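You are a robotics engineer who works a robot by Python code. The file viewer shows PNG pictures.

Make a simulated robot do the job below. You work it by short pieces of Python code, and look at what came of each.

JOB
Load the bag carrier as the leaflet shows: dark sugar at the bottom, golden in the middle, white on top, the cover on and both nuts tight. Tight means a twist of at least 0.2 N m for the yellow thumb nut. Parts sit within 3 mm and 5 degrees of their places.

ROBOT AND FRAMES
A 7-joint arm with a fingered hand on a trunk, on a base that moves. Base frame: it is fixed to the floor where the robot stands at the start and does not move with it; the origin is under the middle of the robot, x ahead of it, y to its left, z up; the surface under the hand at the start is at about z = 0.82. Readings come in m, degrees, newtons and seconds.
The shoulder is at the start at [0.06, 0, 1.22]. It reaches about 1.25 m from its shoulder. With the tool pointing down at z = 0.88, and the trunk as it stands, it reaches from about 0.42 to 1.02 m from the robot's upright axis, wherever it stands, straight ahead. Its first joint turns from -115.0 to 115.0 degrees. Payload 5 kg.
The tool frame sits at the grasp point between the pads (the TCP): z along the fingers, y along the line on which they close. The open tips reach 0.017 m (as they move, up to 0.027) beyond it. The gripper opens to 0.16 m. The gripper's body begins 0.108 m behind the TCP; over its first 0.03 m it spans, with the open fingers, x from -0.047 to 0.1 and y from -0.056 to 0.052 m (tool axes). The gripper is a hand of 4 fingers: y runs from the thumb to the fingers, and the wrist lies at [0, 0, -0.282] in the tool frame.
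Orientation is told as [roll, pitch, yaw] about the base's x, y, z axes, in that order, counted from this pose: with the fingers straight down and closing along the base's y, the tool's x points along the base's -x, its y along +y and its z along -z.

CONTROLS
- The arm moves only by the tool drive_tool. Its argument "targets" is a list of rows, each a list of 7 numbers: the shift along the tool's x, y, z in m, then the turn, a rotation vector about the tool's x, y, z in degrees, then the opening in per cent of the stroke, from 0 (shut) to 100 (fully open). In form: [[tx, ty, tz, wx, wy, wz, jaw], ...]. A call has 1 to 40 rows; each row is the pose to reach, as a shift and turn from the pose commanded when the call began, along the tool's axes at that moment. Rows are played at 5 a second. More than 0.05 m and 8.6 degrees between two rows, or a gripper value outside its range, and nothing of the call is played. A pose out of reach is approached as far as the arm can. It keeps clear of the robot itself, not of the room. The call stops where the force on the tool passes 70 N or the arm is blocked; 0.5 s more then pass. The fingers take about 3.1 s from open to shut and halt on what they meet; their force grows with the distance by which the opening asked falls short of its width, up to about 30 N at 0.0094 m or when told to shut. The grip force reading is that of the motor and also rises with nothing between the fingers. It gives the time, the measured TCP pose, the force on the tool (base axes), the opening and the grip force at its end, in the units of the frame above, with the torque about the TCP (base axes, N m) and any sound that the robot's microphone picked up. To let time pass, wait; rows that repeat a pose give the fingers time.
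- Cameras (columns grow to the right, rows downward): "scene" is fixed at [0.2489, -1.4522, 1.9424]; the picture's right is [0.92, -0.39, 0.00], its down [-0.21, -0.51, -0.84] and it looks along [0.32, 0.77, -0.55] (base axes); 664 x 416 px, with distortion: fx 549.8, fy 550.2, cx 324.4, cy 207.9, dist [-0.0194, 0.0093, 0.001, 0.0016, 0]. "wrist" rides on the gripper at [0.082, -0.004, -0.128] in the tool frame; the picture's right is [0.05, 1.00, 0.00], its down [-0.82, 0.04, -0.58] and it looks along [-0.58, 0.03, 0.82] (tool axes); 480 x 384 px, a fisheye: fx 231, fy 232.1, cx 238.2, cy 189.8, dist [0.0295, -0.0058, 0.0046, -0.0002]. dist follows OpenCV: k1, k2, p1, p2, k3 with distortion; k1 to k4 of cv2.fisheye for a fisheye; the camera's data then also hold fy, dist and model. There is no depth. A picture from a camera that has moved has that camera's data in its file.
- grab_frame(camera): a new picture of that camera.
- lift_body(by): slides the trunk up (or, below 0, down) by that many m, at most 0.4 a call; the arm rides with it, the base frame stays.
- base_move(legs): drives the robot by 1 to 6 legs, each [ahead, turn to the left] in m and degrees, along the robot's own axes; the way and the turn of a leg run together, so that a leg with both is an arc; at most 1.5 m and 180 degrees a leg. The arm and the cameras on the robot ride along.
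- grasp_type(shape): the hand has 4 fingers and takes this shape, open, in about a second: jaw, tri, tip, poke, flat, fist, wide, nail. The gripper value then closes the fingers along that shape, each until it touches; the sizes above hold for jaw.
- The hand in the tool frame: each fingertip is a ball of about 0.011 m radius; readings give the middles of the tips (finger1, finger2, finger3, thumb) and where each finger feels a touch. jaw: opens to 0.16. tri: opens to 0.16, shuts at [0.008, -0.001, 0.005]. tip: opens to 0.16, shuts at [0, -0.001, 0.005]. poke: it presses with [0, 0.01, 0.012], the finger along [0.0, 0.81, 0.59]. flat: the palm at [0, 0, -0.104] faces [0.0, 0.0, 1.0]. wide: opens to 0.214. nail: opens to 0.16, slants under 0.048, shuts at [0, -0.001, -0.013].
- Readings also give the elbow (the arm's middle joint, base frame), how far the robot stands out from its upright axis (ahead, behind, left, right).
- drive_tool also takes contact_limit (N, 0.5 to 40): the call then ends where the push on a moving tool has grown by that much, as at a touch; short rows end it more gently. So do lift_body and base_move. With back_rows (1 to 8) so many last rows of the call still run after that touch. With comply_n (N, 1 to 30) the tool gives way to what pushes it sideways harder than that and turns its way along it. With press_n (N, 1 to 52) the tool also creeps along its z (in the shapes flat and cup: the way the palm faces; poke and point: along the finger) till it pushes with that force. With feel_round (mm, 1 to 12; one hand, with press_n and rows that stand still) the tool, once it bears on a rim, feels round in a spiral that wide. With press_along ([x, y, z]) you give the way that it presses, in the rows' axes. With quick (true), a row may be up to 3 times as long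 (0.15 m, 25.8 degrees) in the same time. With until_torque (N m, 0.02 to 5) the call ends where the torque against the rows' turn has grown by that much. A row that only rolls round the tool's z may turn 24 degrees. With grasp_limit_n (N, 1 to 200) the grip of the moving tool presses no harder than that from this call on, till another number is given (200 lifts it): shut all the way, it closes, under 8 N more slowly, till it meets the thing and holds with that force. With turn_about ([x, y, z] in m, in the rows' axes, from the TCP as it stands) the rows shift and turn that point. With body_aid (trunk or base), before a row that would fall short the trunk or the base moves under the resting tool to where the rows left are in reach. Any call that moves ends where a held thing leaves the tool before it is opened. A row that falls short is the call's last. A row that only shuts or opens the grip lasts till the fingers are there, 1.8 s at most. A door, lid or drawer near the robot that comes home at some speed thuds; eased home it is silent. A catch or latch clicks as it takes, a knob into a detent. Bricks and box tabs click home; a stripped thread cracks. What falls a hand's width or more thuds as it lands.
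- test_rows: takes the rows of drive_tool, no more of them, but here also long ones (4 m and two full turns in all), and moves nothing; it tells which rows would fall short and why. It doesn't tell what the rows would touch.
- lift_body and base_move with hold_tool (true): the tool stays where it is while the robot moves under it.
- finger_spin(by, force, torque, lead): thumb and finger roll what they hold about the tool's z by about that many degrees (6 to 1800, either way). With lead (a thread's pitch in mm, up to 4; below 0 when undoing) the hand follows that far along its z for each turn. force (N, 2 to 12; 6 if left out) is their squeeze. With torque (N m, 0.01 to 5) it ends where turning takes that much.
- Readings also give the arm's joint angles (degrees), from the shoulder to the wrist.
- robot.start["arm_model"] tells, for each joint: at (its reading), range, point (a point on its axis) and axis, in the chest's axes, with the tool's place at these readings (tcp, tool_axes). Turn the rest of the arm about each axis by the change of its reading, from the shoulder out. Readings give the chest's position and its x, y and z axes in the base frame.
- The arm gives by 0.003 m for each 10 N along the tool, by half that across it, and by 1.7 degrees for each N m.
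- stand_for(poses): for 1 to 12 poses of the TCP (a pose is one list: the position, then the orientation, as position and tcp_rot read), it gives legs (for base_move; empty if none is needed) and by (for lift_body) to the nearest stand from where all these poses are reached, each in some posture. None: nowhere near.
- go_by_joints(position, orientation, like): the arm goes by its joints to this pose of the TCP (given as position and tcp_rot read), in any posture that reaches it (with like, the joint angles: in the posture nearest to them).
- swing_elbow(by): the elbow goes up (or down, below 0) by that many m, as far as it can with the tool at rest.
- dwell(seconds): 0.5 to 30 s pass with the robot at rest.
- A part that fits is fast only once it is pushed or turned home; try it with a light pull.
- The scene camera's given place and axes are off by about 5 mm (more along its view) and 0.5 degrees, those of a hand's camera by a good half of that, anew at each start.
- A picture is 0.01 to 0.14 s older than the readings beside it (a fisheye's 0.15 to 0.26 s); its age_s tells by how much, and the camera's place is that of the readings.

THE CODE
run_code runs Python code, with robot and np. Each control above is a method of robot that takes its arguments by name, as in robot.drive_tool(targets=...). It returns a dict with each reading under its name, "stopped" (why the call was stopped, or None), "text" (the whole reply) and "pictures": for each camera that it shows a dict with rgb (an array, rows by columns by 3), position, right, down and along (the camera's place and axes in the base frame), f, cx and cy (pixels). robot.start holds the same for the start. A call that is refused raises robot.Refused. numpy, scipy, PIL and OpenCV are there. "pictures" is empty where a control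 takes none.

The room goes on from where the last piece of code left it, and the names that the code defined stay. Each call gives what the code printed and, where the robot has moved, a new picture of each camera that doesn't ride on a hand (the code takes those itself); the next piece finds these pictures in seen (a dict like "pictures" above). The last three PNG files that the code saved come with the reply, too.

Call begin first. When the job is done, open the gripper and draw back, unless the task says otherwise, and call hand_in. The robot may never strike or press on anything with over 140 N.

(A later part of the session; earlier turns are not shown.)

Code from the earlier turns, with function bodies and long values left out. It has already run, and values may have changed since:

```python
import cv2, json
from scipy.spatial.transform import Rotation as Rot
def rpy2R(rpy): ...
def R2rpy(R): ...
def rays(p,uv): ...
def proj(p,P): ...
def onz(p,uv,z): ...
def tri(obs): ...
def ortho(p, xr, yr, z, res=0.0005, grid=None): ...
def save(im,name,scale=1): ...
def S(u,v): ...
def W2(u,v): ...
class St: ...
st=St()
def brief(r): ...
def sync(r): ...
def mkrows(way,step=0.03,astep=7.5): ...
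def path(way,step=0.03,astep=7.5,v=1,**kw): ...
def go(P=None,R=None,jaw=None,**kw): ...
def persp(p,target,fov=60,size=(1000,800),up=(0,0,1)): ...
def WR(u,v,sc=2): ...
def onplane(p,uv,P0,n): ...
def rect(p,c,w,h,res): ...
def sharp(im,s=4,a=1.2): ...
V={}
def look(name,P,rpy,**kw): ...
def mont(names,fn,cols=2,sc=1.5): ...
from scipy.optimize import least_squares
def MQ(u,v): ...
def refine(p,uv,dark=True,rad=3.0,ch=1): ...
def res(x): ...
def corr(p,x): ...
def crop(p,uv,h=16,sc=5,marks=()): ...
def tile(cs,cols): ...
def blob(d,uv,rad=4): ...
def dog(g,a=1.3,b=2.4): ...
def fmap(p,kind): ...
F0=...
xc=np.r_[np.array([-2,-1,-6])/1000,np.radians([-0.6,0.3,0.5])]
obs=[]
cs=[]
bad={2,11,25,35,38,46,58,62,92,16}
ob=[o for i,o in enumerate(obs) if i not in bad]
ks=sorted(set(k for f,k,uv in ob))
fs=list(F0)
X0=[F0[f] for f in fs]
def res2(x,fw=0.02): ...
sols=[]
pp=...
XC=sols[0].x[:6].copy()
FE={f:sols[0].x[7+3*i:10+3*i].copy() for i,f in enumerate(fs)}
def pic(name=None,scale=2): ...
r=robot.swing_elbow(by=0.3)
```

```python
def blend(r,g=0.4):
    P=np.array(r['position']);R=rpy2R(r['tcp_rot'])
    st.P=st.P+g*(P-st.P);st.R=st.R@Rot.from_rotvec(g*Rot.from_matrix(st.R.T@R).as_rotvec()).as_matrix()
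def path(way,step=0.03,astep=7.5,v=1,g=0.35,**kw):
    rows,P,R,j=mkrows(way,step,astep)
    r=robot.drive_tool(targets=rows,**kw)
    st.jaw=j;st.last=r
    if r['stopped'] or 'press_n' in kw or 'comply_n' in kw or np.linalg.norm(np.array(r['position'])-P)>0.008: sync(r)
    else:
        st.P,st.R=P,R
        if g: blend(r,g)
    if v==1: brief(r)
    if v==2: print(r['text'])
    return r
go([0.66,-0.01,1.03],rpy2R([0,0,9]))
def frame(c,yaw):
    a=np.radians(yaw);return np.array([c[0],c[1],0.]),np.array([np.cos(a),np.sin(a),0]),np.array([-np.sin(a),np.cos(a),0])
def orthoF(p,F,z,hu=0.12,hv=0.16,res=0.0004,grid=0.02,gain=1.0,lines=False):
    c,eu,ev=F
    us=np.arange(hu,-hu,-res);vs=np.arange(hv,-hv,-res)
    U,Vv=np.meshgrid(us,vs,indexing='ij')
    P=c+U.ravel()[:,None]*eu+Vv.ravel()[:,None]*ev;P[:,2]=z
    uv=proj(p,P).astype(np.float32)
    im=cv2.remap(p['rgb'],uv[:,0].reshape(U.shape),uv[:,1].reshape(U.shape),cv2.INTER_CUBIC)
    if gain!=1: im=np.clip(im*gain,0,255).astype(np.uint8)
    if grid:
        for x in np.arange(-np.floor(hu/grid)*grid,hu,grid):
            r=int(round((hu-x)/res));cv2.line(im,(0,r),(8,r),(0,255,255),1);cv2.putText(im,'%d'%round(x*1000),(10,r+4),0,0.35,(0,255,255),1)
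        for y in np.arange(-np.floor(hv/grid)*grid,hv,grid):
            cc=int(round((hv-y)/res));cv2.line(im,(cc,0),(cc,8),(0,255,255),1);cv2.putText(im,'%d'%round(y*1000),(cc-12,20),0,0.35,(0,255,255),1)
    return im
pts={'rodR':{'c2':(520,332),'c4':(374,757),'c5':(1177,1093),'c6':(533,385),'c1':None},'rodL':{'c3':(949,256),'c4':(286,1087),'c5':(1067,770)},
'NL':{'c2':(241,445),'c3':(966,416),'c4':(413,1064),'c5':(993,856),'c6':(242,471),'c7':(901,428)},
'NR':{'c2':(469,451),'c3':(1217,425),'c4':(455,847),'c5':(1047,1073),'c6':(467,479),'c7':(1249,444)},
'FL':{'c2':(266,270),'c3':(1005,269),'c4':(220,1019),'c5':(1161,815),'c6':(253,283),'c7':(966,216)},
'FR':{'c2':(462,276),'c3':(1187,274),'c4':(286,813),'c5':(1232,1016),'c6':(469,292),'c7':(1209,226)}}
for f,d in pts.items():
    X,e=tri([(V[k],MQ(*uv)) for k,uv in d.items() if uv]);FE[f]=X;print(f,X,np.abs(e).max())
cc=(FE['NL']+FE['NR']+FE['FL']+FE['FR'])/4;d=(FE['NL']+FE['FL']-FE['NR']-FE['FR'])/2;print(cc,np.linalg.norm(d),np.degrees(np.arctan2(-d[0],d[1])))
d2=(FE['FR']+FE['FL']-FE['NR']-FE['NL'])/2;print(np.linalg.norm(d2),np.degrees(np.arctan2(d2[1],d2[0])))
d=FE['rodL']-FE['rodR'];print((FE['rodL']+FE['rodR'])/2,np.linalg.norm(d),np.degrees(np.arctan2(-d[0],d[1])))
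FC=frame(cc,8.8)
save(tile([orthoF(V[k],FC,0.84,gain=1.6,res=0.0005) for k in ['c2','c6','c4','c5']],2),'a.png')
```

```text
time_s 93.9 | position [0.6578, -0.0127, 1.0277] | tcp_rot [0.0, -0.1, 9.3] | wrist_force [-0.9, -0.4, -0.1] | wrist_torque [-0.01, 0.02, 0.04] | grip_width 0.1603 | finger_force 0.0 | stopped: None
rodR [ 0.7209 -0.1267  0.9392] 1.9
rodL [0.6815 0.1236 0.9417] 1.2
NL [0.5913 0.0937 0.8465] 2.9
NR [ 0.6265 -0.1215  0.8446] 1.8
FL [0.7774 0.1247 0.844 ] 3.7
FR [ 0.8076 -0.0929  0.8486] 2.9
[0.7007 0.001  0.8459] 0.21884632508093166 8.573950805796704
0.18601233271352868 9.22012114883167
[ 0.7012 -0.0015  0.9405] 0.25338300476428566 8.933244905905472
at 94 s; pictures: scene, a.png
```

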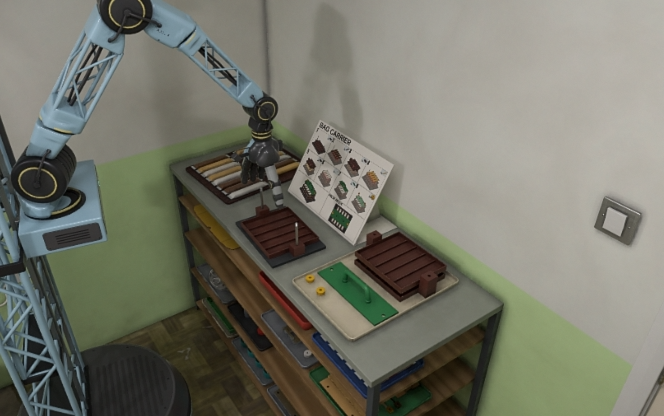

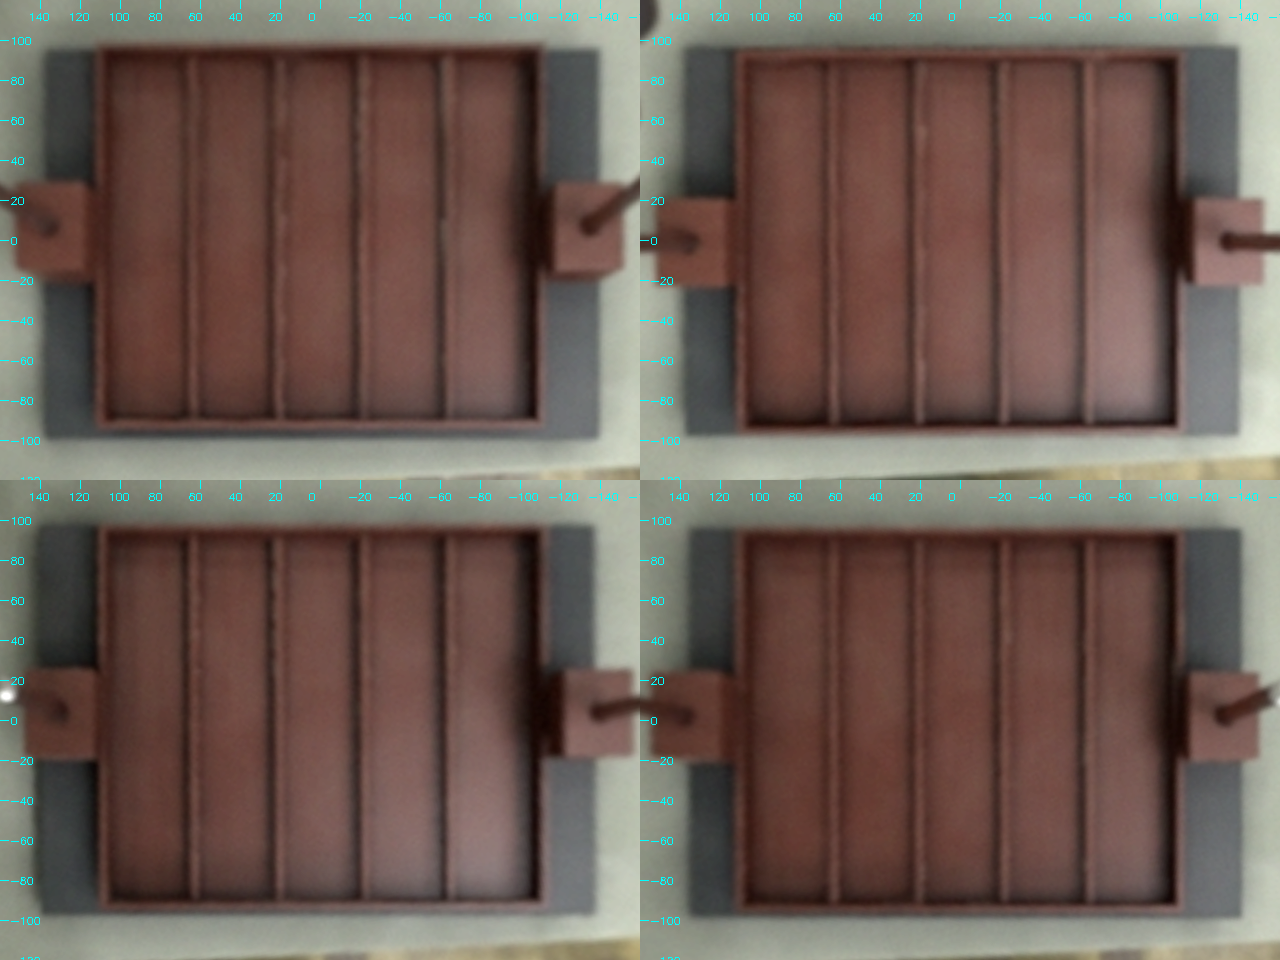

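```python
def setjaw(j,n=None,v=1,**kw):
    n=n or int(np.ceil(abs(j-st.jaw)/100*3.1*5))+1
    n=min(max(n,2),40)
    r=robot.drive_tool(targets=[[0,0,0,0,0,0,float(j)]]*n,**kw);st.jaw=j;st.last=r
    if r['stopped']: sync(r)
    if v: brief(r)
    return r
def shape(s):
    r=robot.grasp_type(shape=s);st.jaw=100;st.last=r;return r
go([0.55,-0.3,1.08],rpy2R([0,10,0]))
ims=[]
for s in ['jaw','tri','tip','nail']:
    r=shape(s);print(s,r['grip_width'],r['fingertips'])
    r=setjaw(20,v=0);print(s,r['grip_width'],r['fingertips'])
    robot.dwell(seconds=0.5)
    p=pic();ims.append(p['rgb'][::-1,::-1])
save(np.clip(tile(ims,2)*1.5,0,255).astype(np.uint8),'a.png',1.5)
```

```text
time_s 96.5 | position [0.5544, -0.3, 1.0751] | tcp_rot [0.3, 9.5, 0.3] | wrist_force [-0.4, 0.2, 0.3] | wrist_torque [0.0, 0.0, -0.01] | grip_width 0.1603 | finger_force 0.2 | stopped: None
jaw 0.1603 [[0.03, 0.0901, 0.0056], [-0.0004, 0.0898, 0.0059], [-0.0303, 0.0911, 0.0058], [-0.0004, -0.0919, 0.0039]]
jaw 0.0318 [[0.0298, 0.0254, 0.0059], [-0.0004, 0.0261, 0.0053], [-0.0307, 0.0261, 0.0059], [0.0003, -0.0285, 0.0047]]
tri 0.1583 [[0.0293, 0.0887, 0.0064], [-0.0005, 0.0882, 0.0067], [-0.0297, 0.1198, -0.0109], [-0.0001, -0.0898, 0.0057]]
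tri 0.0321 [[0.0305, 0.0259, 0.0053], [-0.0002, 0.0261, 0.0059], [-0.0297, 0.1245, -0.0149], [0.0003, -0.0281, 0.0038]]
tip 0.1599 [[0.0299, 0.1154, -0.0061], [-0.0004, 0.0895, 0.007], [-0.0297, 0.1245, -0.0149], [-0.0003, -0.0889, 0.0056]]
tip 0.0323 [[0.0301, 0.1252, -0.0149], [0.0001, 0.0258, 0.006], [-0.0297, 0.1245, -0.0149], [0.0001, -0.0291, 0.0044]]
nail 0.1592 [[0.0301, 0.1252, -0.0149], [0.0003, 0.089, 0.0067], [-0.0297, 0.1245, -0.0149], [-0.0001, -0.0893, 0.0058]]
nail 0.0326 [[0.0299, 0.1224, -0.0134], [-0.0005, 0.0256, -0.0119], [-0.0297, 0.1226, -0.013], [-0.0004, -0.029, -0.014]]
at 124 s; pictures: scene, a.png
```

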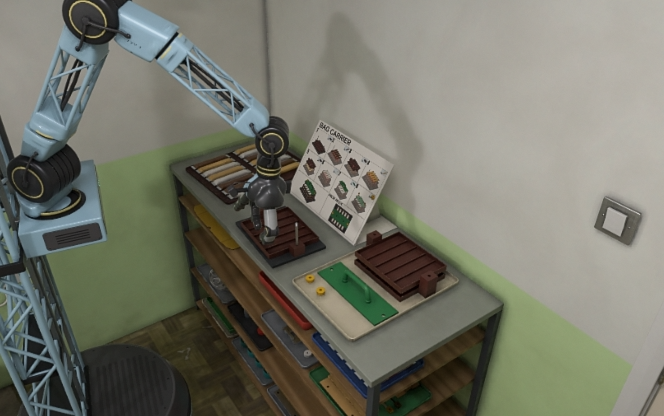

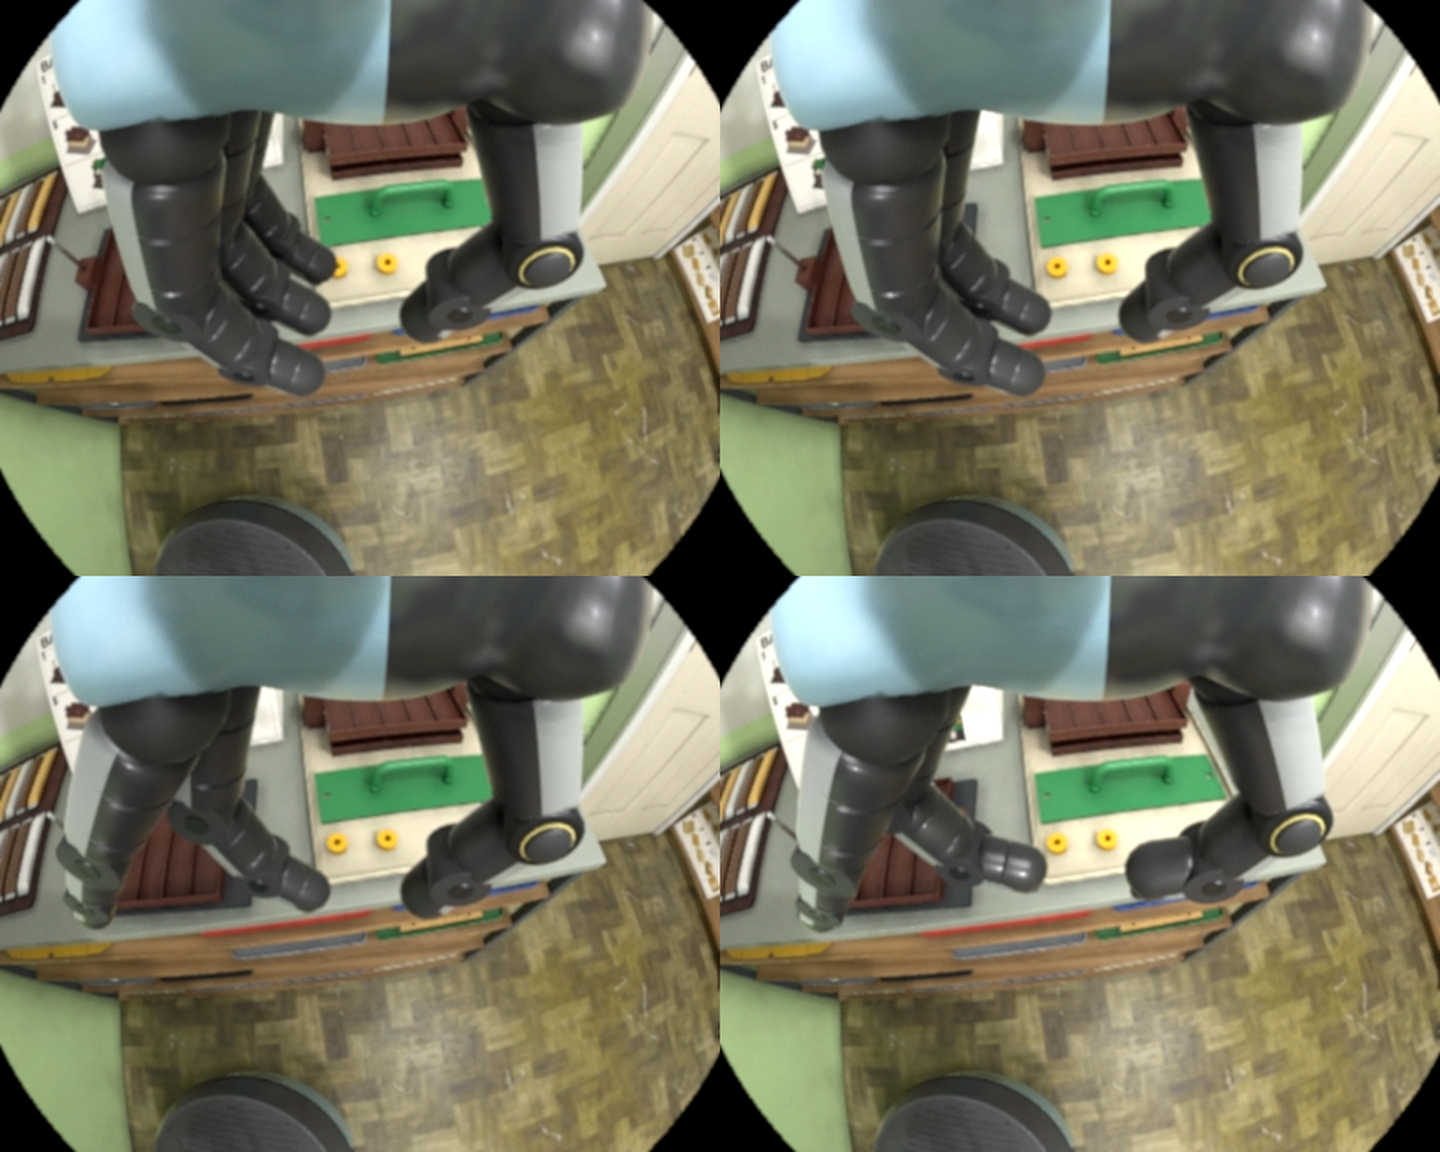

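```python
shape('jaw')
def look(name,P,rpy,**kw):
    go(P,rpy2R(rpy),v=0,g=0,**kw);r=robot.dwell(seconds=0.8);blend(r,0.5);brief(r)
    p=pic();p['tcp']=np.array(r['position']);p['rot']=np.array(r['tcp_rot']);V[name]=p;return p
path([([0.55,0.0,1.08],rpy2R([0,0,10]),100),([0.58,0.40,1.04],rpy2R([0,-10,16]),100)],v=0,g=0)
look('b4',[0.60,0.41,0.92],[0,-10,16])
rows,_,_,_=mkrows([([0.58,0.40,0.915],rpy2R([0,-55,16]),100)]);print(robot.test_rows(targets=rows)['text'])
look('b5',[0.58,0.40,0.915],[0,-55,16])
print(st.last['elbow'],st.last['joint angles'])
save(np.clip(persp(V['b5'],[0.58,0.40,0.835],70,(1400,700))*1.4,0,255).astype(np.uint8),'a.png')
save(np.clip(persp(V['b4'],[0.63,0.41,0.835],70,(1200,800),up=(1,0.28,1))*1.4,0,255).astype(np.uint8),'b.png')
```

```text
time_s 132.6 | position [0.5987, 0.4117, 0.9193] | tcp_rot [-0.1, -10.2, 16.0] | wrist_force [0.4, 0.3, -0.2] | wrist_torque [0.02, 0.02, 0.02] | grip_width 0.1601 | finger_force 0.0 | stopped: None
every row is in reach
fingertips at the last pose, as now bent (base frame): [[0.543, 0.484, 0.887], [0.56, 0.487, 0.912], [0.581, 0.489, 0.934], [0.609, 0.311, 0.913]]
time_s 136.1 | position [0.5812, 0.3987, 0.9148] | tcp_rot [0.0, -55.2, 15.9] | wrist_force [-0.6, 0.5, 0.4] | wrist_torque [0.0, 0.01, 0.0] | grip_width 0.1601 | finger_force 0.0 | stopped: None
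[0.0701, 0.4628, 1.4124] [-93.0, 64.0, -49.7, 131.9, 5.9, -37.2, -32.7]
at 136 s; pictures: scene, a.png, b.png
```

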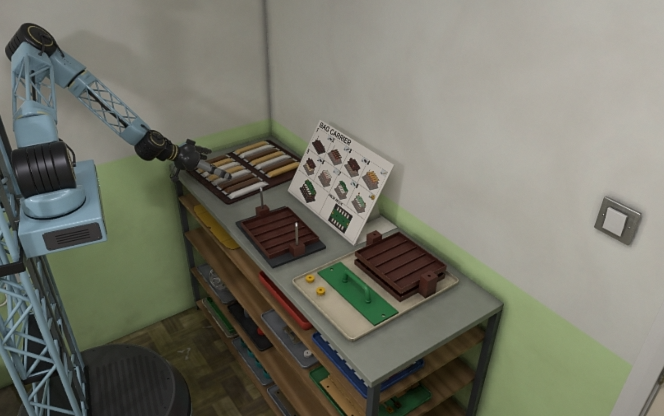

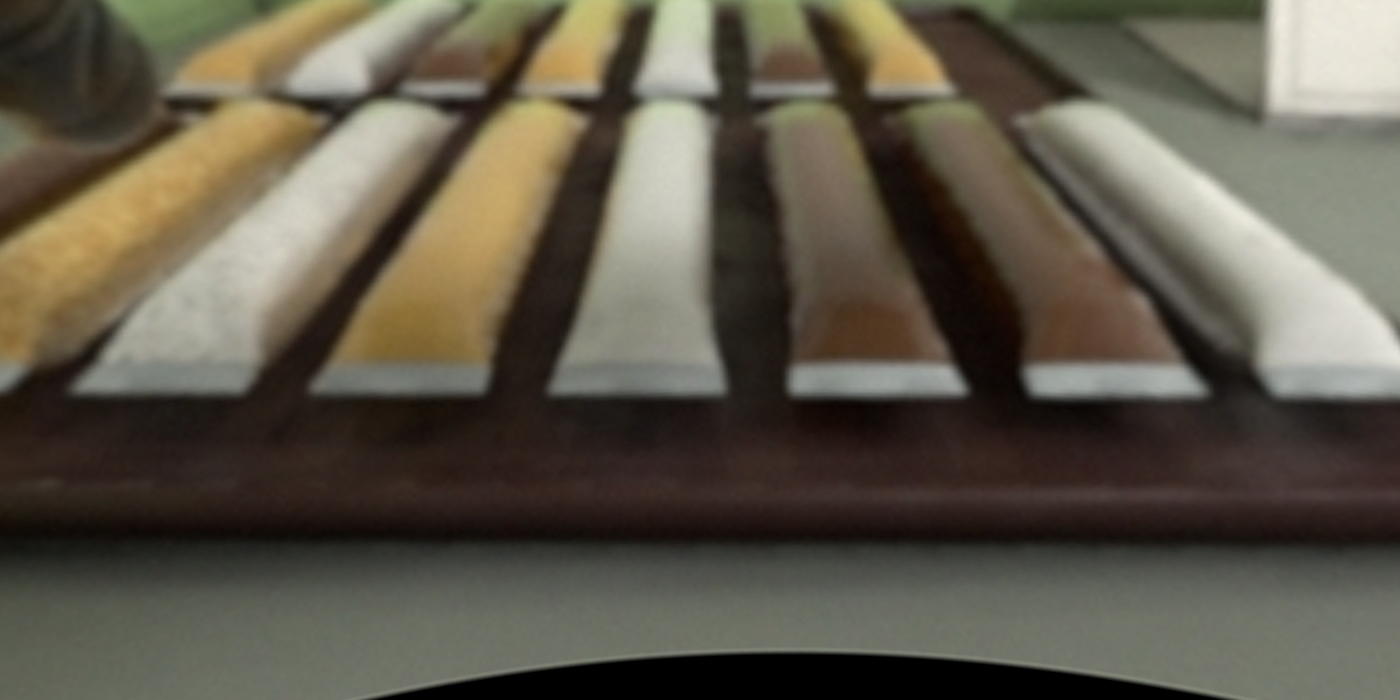

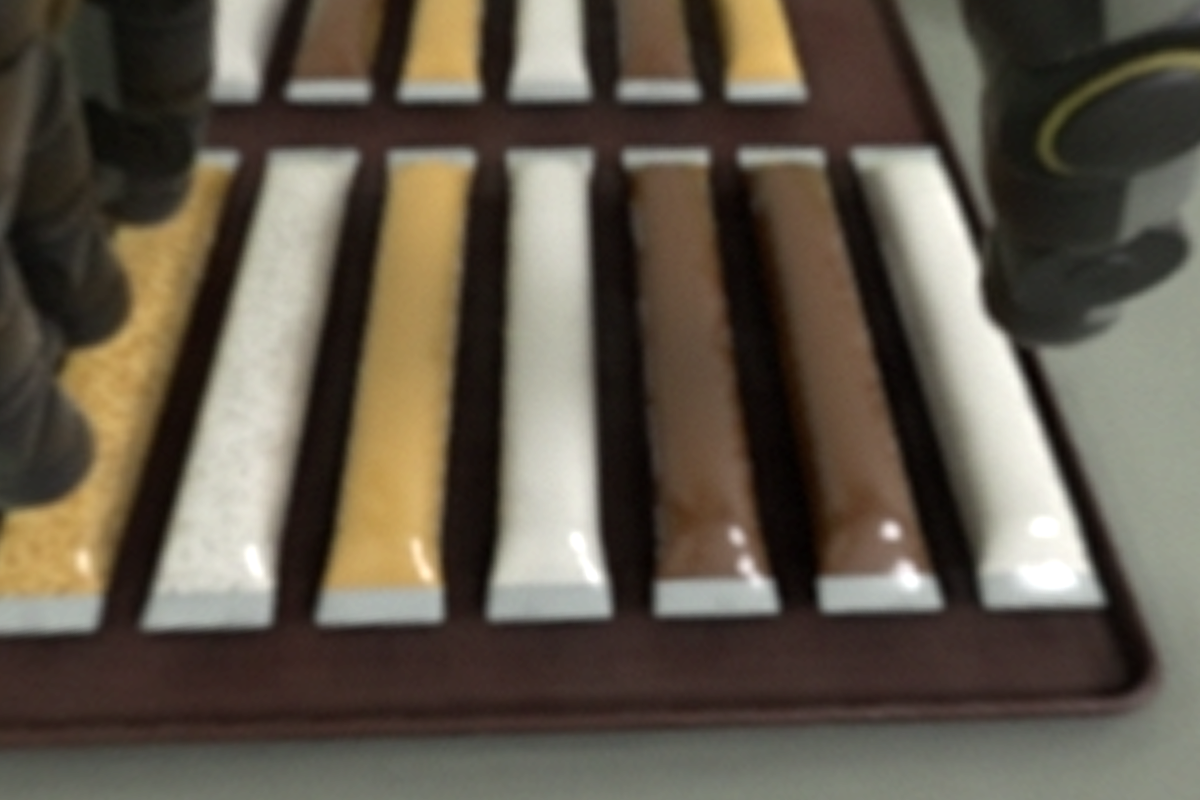

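```python
r=go([0.62,0.40,1.0],rpy2R([0,0,16]),g=0);print(r['elbow'],r['joint angles'])
r=robot.swing_elbow(by=0.2);print(r['elbow'],r['joint angles']);blend(r)
FB=frame([0.715,0.46],16)
save(tile([orthoF(V[k],FB,0.835,0.2,0.18,gain=1.3,res=0.0005) for k in ['b1','b2']],2),'a.png')
save(tile([orthoF(V[k],FB,0.835,0.2,0.18,gain=1.3,res=0.0005) for k in ['b4','b5']],2),'b.png')
```

```text
time_s 139.1 | position [0.6183, 0.4002, 1.0003] | tcp_rot [-0.1, 0.2, 16.1] | wrist_force [-0.1, 0.4, 0.0] | wrist_torque [0.04, -0.03, -0.01] | grip_width 0.1601 | finger_force 0.0 | stopped: None
[0.3707, 0.1546, 1.5817] [-24.4, 38.8, 15.4, 98.7, -13.8, 44.5, -59.7]
[0.3684, 0.1517, 1.5827] [-24.4, 38.9, 15.4, 98.7, -13.7, 44.5, -59.7]
at 140 s; pictures: scene, a.png, b.png
```

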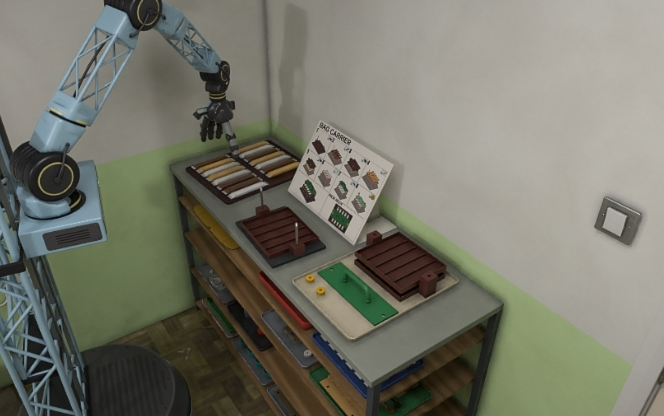

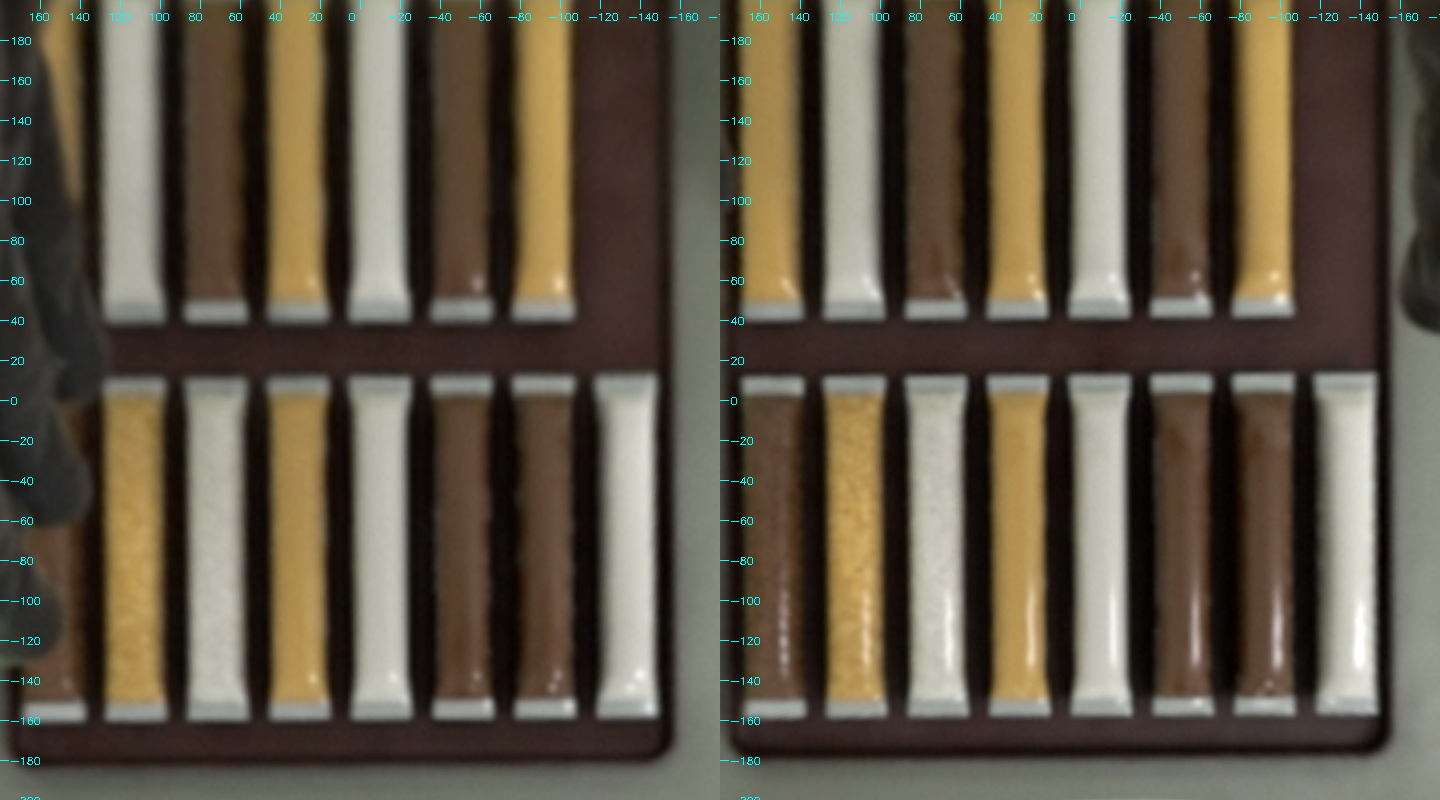

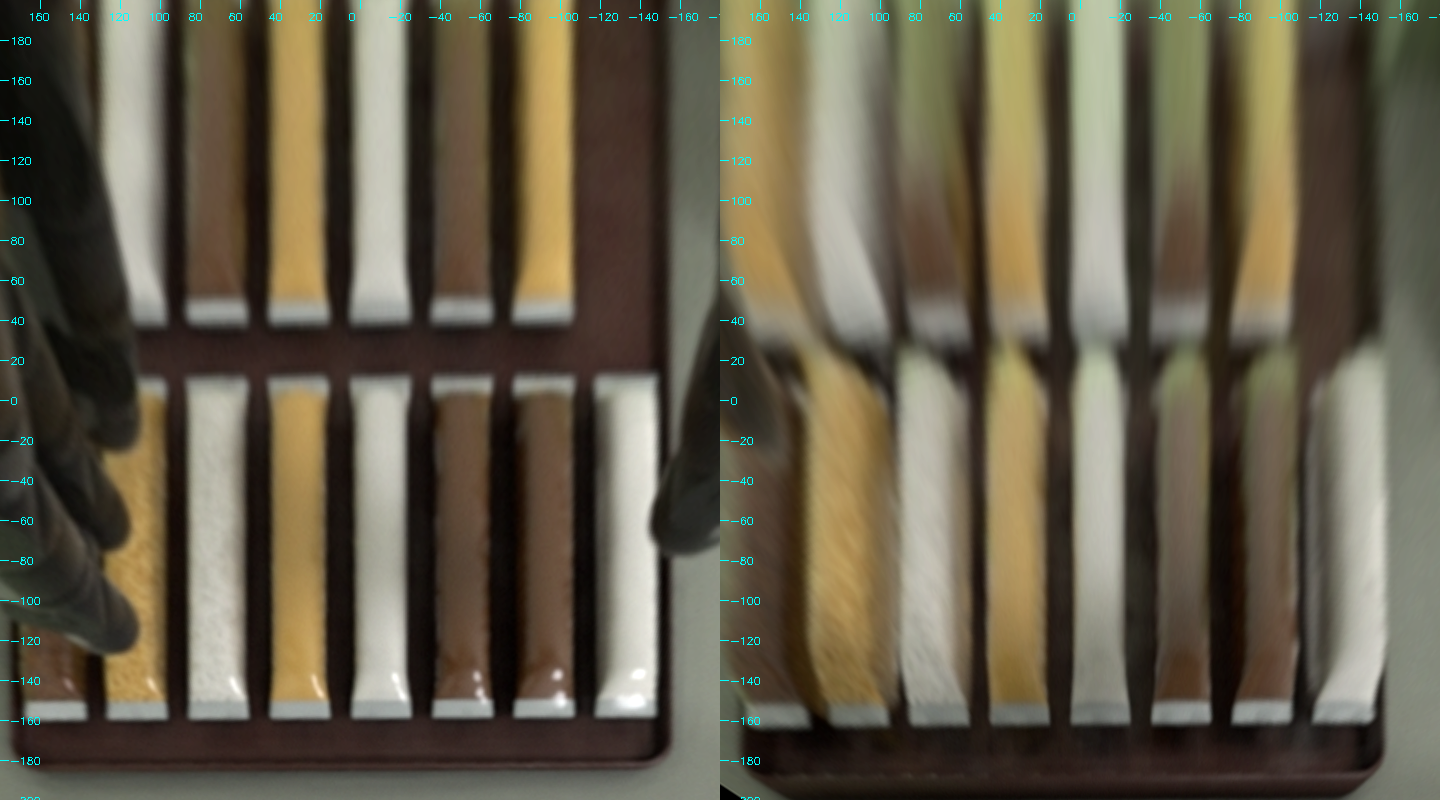

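```python
from scipy.ndimage import map_coordinates
from scipy.optimize import minimize
def samp(p,P,g):
    uv=proj(p,P);return map_coordinates(g,[uv[:,1],uv[:,0]],order=1,mode='nearest')
def tabfit(p,F,z,u0,v0,sgn,ang=0,ru=0.008,rv=0.011):
    # outer end of the seam near (u0,v0); sgn=+1 far end, -1 near end
    c,eu,ev=F;g=p['rgb'][:,:,2].astype(float);res=0.00025
    a=np.radians(ang);e1=eu*np.cos(a)+ev*np.sin(a);e2=-eu*np.sin(a)+ev*np.cos(a)
    us=np.arange(-ru-0.010,ru+0.005,res);vs=np.arange(-rv-0.020,rv+0.020,res)
    U,W=np.meshgrid(us,vs,indexing='ij')
    P=c+u0*eu+v0*ev+sgn*U.ravel()[:,None]*e1+W.ravel()[:,None]*e2;P[:,2]=z
    im=samp(p,P,g).reshape(U.shape).astype(np.float32)
    im=np.minimum(im,np.percentile(im,93))
    tu=np.arange(-0.010,0.005,res);tv=np.arange(-0.020,0.020,res);TU,TV=np.meshgrid(tu+res/2,tv+res/2,indexing='ij')
    T1=((TU<0)&(TU>-0.004)&(abs(TV)<0.012))*1.0-((TU>0)&(TU<0.004)&(abs(TV)<0.012))
    T2=((TU<-0.001)&(TU>-0.007))*(((abs(TV)<0.015)&(abs(TV)>0.011))*1.0-((abs(TV)>0.015)&(abs(TV)<0.019)))
    s1=cv2.matchTemplate(im,(T1/np.abs(T1).sum()*2).astype(np.float32),cv2.TM_CCORR);s2=cv2.matchTemplate(im,(T2/np.abs(T2).sum()*2).astype(np.float32),cv2.TM_CCORR)
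    i,j=np.unravel_index((s1+s2).argmax(),s1.shape)
    i=s1[:,j].argmax() if abs(s1[:,j].argmax()-i)<12 else i
    du=(-ru+i*res-res/2)*sgn;dv=-rv+j*res-res/2
    return np.array([u0+du*np.cos(a)-dv*np.sin(a),v0+du*np.sin(a)+dv*np.cos(a)]),min(s1[i,j],s2[i,j])
def bagfit(p,F,z,u,v,ang=0,**kw):
    for it in range(2):
        a=np.radians(ang)
        A,sa=tabfit(p,F,z,u-0.085*np.cos(a),v-0.085*np.sin(a),-1,ang,**kw);B,sb=tabfit(p,F,z,u+0.085*np.cos(a),v+0.085*np.sin(a),1,ang,**kw)
        u,v=(A+B)/2;d=B-A;ang=np.degrees(np.arctan2(d[1],d[0]));kw=dict(ru=0.003,rv=0.003)
    return np.array([u,v,ang,np.linalg.norm(d),min(sa,sb)])
def fb(b): return 'u %.1f v %.1f ang %.1f len %.1f q %.0f'%(b[0]*1e3,b[1]*1e3,b[2],b[3]*1e3,b[4])
ZB=0.832
vs0=[0.154,0.113,0.072,0.031,-0.010,-0.051,-0.092,-0.133]
BAG={}
for i,v in enumerate(vs0):
    print('F',i,[fb(bagfit(V[k],FB,ZB,-0.073,v)) for k in ['b2','b3','b4']]);BAG['F%d'%i]=bagfit(V['b2'],FB,ZB,-0.073,v)
for i,v in enumerate(vs0[:7]):
    print('B',i,[fb(bagfit(V[k],FB,ZB,0.128,v)) for k in ['b2','b1']]);BAG['B%d'%i]=bagfit(V['b2'],FB,ZB,0.128,v)
```

```text
F 0 ['u -73.9 v 154.4 ang 0.4 len 172.3 q 56', 'u -72.6 v 155.0 ang 0.2 len 173.3 q 43', 'u -70.9 v 160.1 ang 3.5 len 175.8 q -0']
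F 1 ['u -73.5 v 113.1 ang 0.4 len 172.2 q 57', 'u -72.4 v 113.7 ang 0.3 len 173.3 q 48', 'u -71.5 v 113.2 ang -0.2 len 174.0 q 18']
F 2 ['u -73.2 v 72.0 ang 0.3 len 171.8 q 62', 'u -72.3 v 72.4 ang 0.2 len 173.0 q 52', 'u -71.6 v 72.4 ang 0.2 len 173.2 q 46']
F 3 ['u -73.0 v 30.7 ang 0.3 len 172.0 q 60', 'u -71.9 v 30.8 ang 0.2 len 173.3 q 52', 'u -71.2 v 31.1 ang 0.2 len 173.5 q 47']
F 4 ['u -72.6 v -10.4 ang 0.2 len 171.8 q 62', 'u -71.9 v -10.5 ang 0.2 len 172.8 q 57', 'u -71.3 v -10.3 ang 0.2 len 172.8 q 51']
F 5 ['u -72.5 v -51.5 ang 0.3 len 172.0 q 59', 'u -71.6 v -51.9 ang 0.1 len 173.0 q 53', 'u -71.0 v -51.7 ang 0.2 len 173.3 q 47']
F 6 ['u -72.0 v -92.9 ang 0.2 len 172.0 q 60', 'u -71.3 v -93.1 ang 0.2 len 173.3 q 56', 'u -70.6 v -93.0 ang -0.0 len 173.3 q 48']
F 7 ['u -72.0 v -134.4 ang 0.4 len 172.0 q 63', 'u -71.3 v -133.7 ang 0.7 len 173.0 q 28', 'u -70.5 v -134.5 ang 0.0 len 172.8 q 48']
B 0 ['u 127.5 v 155.8 ang 0.3 len 173.5 q 39', 'u 133.1 v 158.0 ang -1.9 len 165.3 q 2']
B 1 ['u 128.0 v 114.5 ang 0.3 len 173.3 q 41', 'u 128.0 v 114.6 ang 0.4 len 174.2 q 30']
B 2 ['u 128.1 v 73.3 ang 0.3 len 173.0 q 43', 'u 128.2 v 73.4 ang 0.2 len 174.5 q 28']
B 3 ['u 128.5 v 32.0 ang 0.3 len 173.8 q 44', 'u 128.4 v 32.0 ang 0.3 len 174.3 q 25']
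B 4 ['u 128.5 v -9.4 ang 0.2 len 173.3 q 44', 'u 128.4 v -9.0 ang 0.2 len 173.8 q 30']
B 5 ['u 129.1 v -50.6 ang 0.2 len 173.2 q 47', 'u 129.0 v -50.6 ang 0.1 len 174.8 q 28']
B 6 ['u 129.3 v -91.9 ang 0.2 len 173.0 q 44', 'u 129.1 v -91.6 ang 0.2 len 174.3 q 24']
at 140 s; pictures: none, as the robot has not moved
```

```python
def FP(F,u,v,z): P=F[0]+u*F[1]+v*F[2];P[2]=z;return P
def Fyaw(F): return np.degrees(np.arctan2(F[1][1],F[1][0]))
def toF(F,P): d=np.array(P)-F[0];return np.array([d@F[1],d@F[2],P[2]])
def settle(P=None,R=None,n=2,v=0):
    # come to rest at the pose and take out the drift of my book-keeping
    P=st.P.copy() if P is None else np.array(P,float);R=st.R.copy() if R is None else R
    for i in range(n):
        go(P,R,v=0,g=0);r=robot.dwell(seconds=0.5);blend(r,0.6 if i==0 else 0.4)
        if v: print('  err',((np.array(r['position'])-P)*1000).round(1),(np.degrees(Rot.from_matrix(rpy2R(r['tcp_rot'])@R.T).as_rotvec())).round(2))
    st.last=r;return r
b=BAG['F6'];Rg=rpy2R([0,0,16+b[2]])
Pg=FP(FB,b[0],b[1],0.88)+Rg[:,1]*0.001
go(Pg,Rg,13,g=0);setjaw(13,8);settle(Pg,Rg,3,1)
p=pic();save(np.clip(p['rgb'][::-1,::-1]*1.3,0,255).astype(np.uint8),'a.png',2)
r=go(Pg-[0,0,0.04],Rg,step=0.003,contact_limit=3,v=2,grasp_limit_n=5)
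r=robot.dwell(seconds=0.5);print(r['text'])
p=pic();save(np.clip(p['rgb'][::-1,::-1]*1.3,0,255).astype(np.uint8),'b.png',2)
```

```text
time_s 141.3 | position [0.6695, 0.3531, 0.8823] | tcp_rot [0.0, 0.3, 16.1] | wrist_force [-0.6, -0.6, 0.8] | wrist_torque [-0.01, -0.03, -0.02] | grip_width 0.0907 | finger_force 0.1 | stopped: None
time_s 143.2 | position [0.67, 0.3531, 0.8827] | tcp_rot [-0.1, 0.2, 16.1] | wrist_force [0.4, 0.9, 0.5] | wrist_torque [0.02, -0.02, 0.03] | grip_width 0.0228 | finger_force 0.1 | stopped: None
  err [-1.1  1.3  2.7] [-0.15  0.16 -0.15]
  err [-0.4  0.6 -0.2] [0.07 0.12 0.15]
  err [ 1.6  0.9 -2. ] [0.07 0.12 0.15]
time_s: 149.2
position: [0.6706, 0.3513, 0.8499]
tcp_rot: [0.1, 0.1, 16.4]
wrist_force: [-0.9, -0.5, 1.0]
wrist_torque: [-0.02, -0.02, 0.05]
grip_width: 0.0204
finger_force: 0.2
shape: jaw
fingertips: [[0.0303, 0.0206, 0.0051], [0.0008, 0.021, 0.0079], [-0.0303, 0.0215, 0.0072], [0.0001, -0.0234, 0.0035]]
touch: [-, [0.0003, 0.0117, 0.0111], [-0.0308, 0.0124, 0.0107], [-0.0001, -0.013, 0.011]]
joint angles: [-21.4, 52.4, 11.8, 95.4, -16.7, 33.9, -63.8]
elbow: [0.4504, 0.1577, 1.4909]
joints allow a turn about the tool's z of: [290.0, -140.0]
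trunk travel left (down, up): [-0.575, 0.415]
robot x, y, heading: [-0.0005, 0.0024, -0.1]
stands out: [0.741, 0.31, 0.432, 0.35]
chest position: [0.0004, 0.0003, 1.2199]
chest axes: [[1.0, 0.0, -0.0001], [0.0, 1.0, -0.0003], [0.0001, 0.0003, 1.0]]
stopped in row 13: the force on the tool changed by as much as was asked; the commanded pose now lies on the row's line, as far along as the tool got
time_s: 149.8
position: [0.6706, 0.3512, 0.8499]
tcp_rot: [0.1, 0.1, 16.4]
wrist_force: [1.1, 0.0, -0.2]
mean force: [0.12, -0.13, -0.05]
wrist_torque: [0.0, -0.02, -0.03]
grip_width: 0.0217
finger_force: 0.1
shape: jaw
fingertips: [[0.0303, 0.0206, 0.0051], [0.0002, 0.0205, 0.006], [-0.0305, 0.021, 0.0056], [0.0001, -0.0234, 0.0035]]
touch: [-, -, -, [0.0003, -0.013, 0.0115]]
joint angles: [-21.4, 52.4, 11.8, 95.4, -16.7, 33.9, -63.8]
elbow: [0.4504, 0.1577, 1.4909]
trunk travel left (down, up): [-0.575, 0.415]
robot x, y, heading: [-0.0005, 0.0024, -0.1]
stands out: [0.741, 0.31, 0.432, 0.35]
chest position: [0.0003, 0.0002, 1.2199]
chest axes: [[1.0, 0.0, -0.0001], [0.0, 1.0, -0.0002], [0.0001, 0.0002, 1.0]]
at 150 s; pictures: scene, a.png, b.png
```

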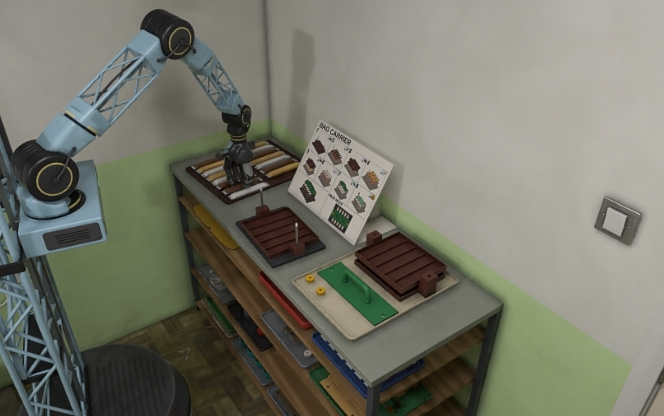

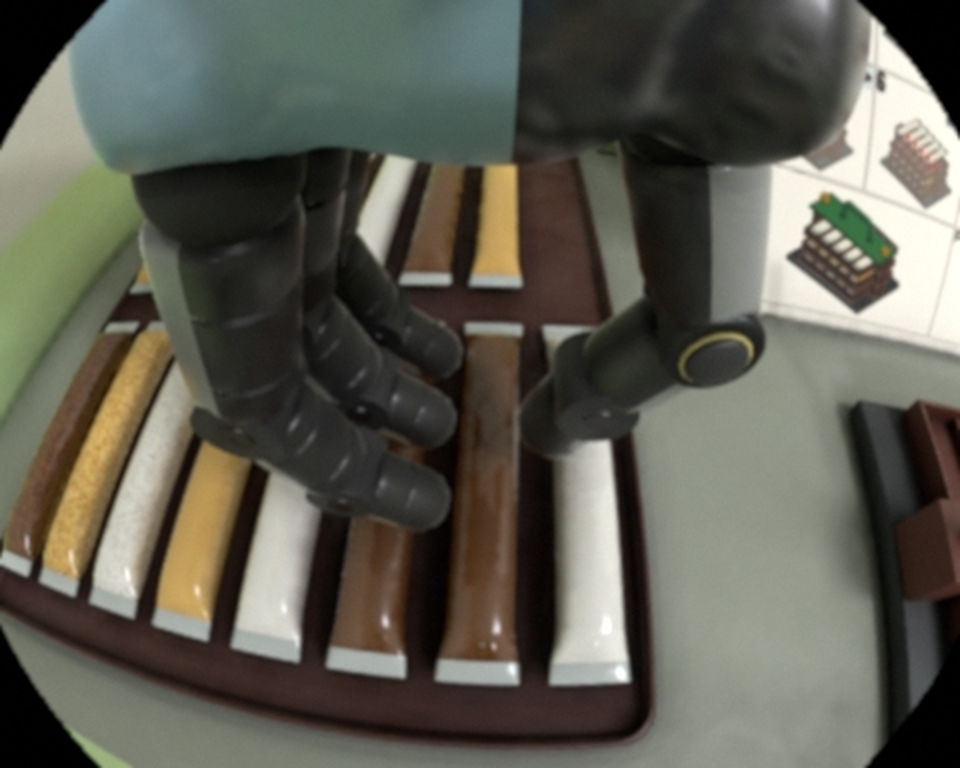

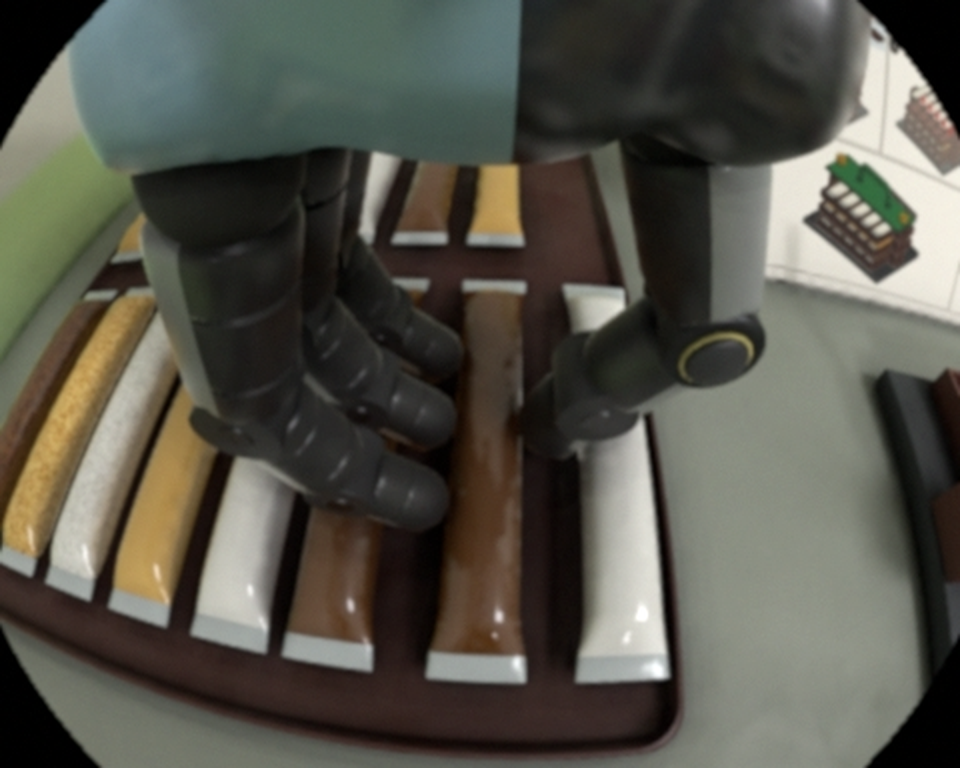

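```python
for k in ['F4','F5','F6','F7']:
    b=BAG[k];print(k,fb(bagfit(p,FB,0.833,b[0],b[1])))
r=setjaw(19,5)
r=go(st.P-[0,0,0.014],step=0.002,contact_limit=3,v=2)
r=robot.dwell(seconds=0.5);print(r['position'],r.get('touch'),r.get('mean force'))
p=pic();save(np.clip(p['rgb'][::-1,::-1]*1.3,0,255).astype(np.uint8),'b.png',2)
for k in ['F4','F5','F6','F7']:
    b=BAG[k];print(k,fb(bagfit(p,FB,0.833,b[0],b[1],rv=0.018)))
```

```text
F4 u -76.4 v -4.3 ang 3.7 len 165.3 q 0
F5 u -72.1 v -45.5 ang 0.0 len 172.8 q 26
F6 u -72.1 v -92.4 ang 0.3 len 172.3 q 61
F7 u -72.1 v -139.4 ang -0.7 len 172.5 q 61
time_s 151.2 | position [0.6706, 0.3512, 0.8499] | tcp_rot [0.1, 0.1, 16.4] | wrist_force [0.9, -0.6, 0.3] | wrist_torque [-0.03, 0.0, 0.03] | grip_width 0.0303 | finger_force 0.0 | stopped: None
time_s: 152.6
position: [0.672, 0.352, 0.8453]
tcp_rot: [0.1, 0.1, 16.4]
wrist_force: [0.3, 2.3, 0.2]
wrist_torque: [0.0, -0.01, 0.01]
grip_width: 0.0311
finger_force: 0.1
shape: jaw
fingertips: [[0.03, 0.0261, 0.0054], [-0.0003, 0.0247, 0.0062], [-0.0306, 0.0263, 0.0058], [-0.0003, -0.027, 0.0042]]
touch: [-, -, -, [0.0004, -0.0402, 0.0061]]
joint angles: [-21.5, 52.9, 11.7, 95.1, -16.8, 33.7, -63.7]
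elbow: [0.4514, 0.1617, 1.4861]
joints allow a turn about the tool's z of: [290.0, -140.0]
trunk travel left (down, up): [-0.575, 0.415]
robot x, y, heading: [-0.0005, 0.0024, -0.1]
stands out: [0.742, 0.31, 0.436, 0.35]
chest position: [0.0003, 0.0004, 1.2199]
chest axes: [[1.0, 0.0001, -0.0001], [-0.0001, 1.0, -0.0003], [0.0001, 0.0003, 1.0]]
stopped in row 5: the force on the tool changed by as much as was asked; the commanded pose now lies on the row's line, as far along as the tool got
[0.6722, 0.352, 0.8455] [None, None, None, [-0.0001, -0.0395, 0.0063]] [-0.5, 2.6, 1.01]
F4 u -77.0 v -2.5 ang 4.7 len 163.8 q 1
F5 u -71.0 v -37.6 ang 0.1 len 172.8 q 25
F6 u -71.4 v -92.5 ang 0.2 len 172.5 q 56
F7 u -71.5 v -143.8 ang 0.1 len 172.5 q 48
at 153 s; pictures: scene, b.png
```

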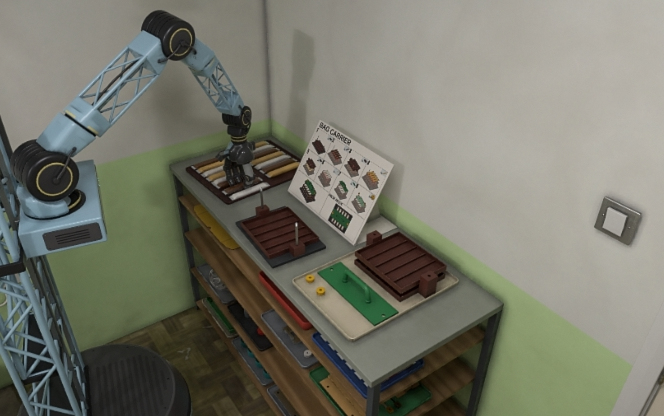

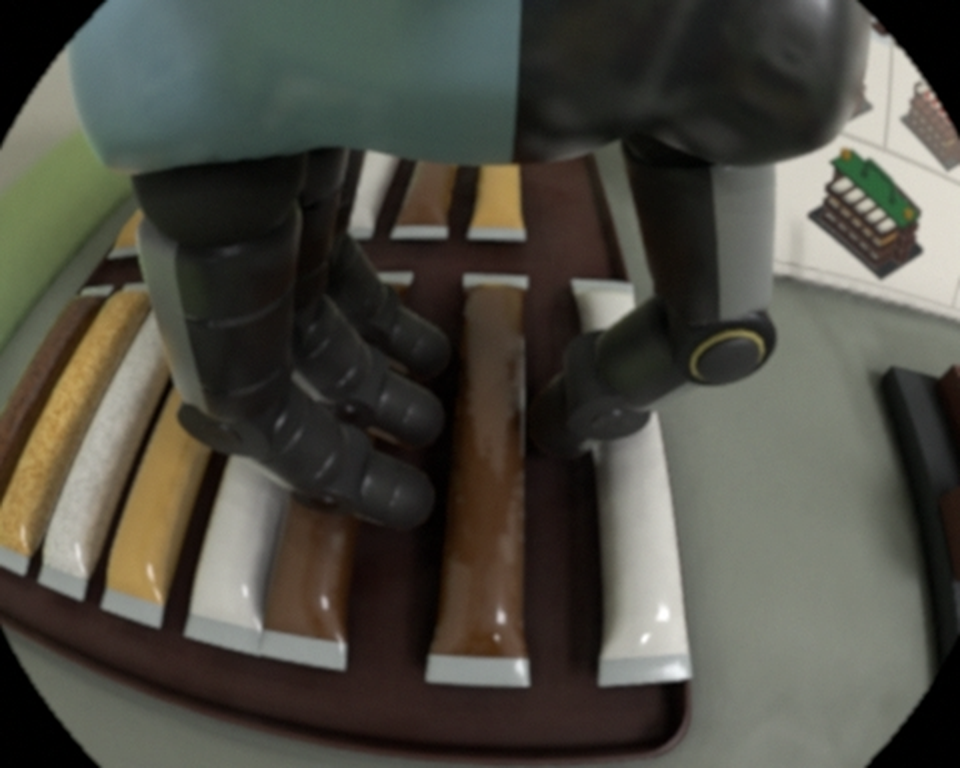

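```python
def show(r): print('  ',r['position'],'w',r['grip_width'],'f',r['finger_force'],'F',r.get('mean force',r['wrist_force']),'touch',r.get('touch'),r['stopped'] or '')
r=setjaw(16,4,v=0);show(r)
r=go(st.P-[0,0,0.002],step=0.001,contact_limit=3,v=0);show(r)
r=setjaw(0,8,v=0,grasp_limit_n=5);show(r);print(r['fingertips'])
r=go(st.P+[0,0,0.05],step=0.008,v=0);show(r)
r=robot.dwell(seconds=1.5);show(r)
p=pic();save(np.clip(p['rgb'][::-1,::-1]*1.3,0,255).astype(np.uint8),'b.png',2)
```

```text
[0.672, 0.3508, 0.8445] w 0.0262 f 0.0 F [-0.25, 0.78, 0.55] touch None 
   [0.6705, 0.3513, 0.8437] w 0.0266 f 0.1 F [1.1, 0.9, 0.5] touch [None, None, None, [0.0004, -0.0362, 0.0053]] 
   [0.6706, 0.3509, 0.8438] w 0.0231 f 4.6 F [-0.04, 0.19, 0.95] touch [[0.03, 0.0124, 0.0086], [-0.0001, 0.0125, 0.0079], [-0.0305, 0.0128, 0.0078], [-0.0002, -0.0127, 0.006]] 
[[0.0304, 0.0223, 0.0056], [-0.0001, 0.022, 0.0064], [-0.0297, 0.0219, 0.0055], [-0.0003, -0.0239, 0.0037]]
   [0.6705, 0.3505, 0.8941] w 0.023 f 5.0 F [0.5, -0.4, 0.6] touch [[0.0293, 0.0125, 0.008], [0.0003, 0.0131, 0.0069], [-0.0298, 0.0128, 0.0083], [-0.0001, -0.0135, 0.006]] 
   [0.6704, 0.3506, 0.8942] w 0.023 f 5.3 F [-0.12, 0.02, -0.43] touch [[0.0305, 0.0117, 0.0081], [0.0, 0.0134, 0.008], [-0.0299, 0.013, 0.0075], [0.0002, -0.0127, 0.0069]]
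at 160 s; pictures: scene, b.png
```

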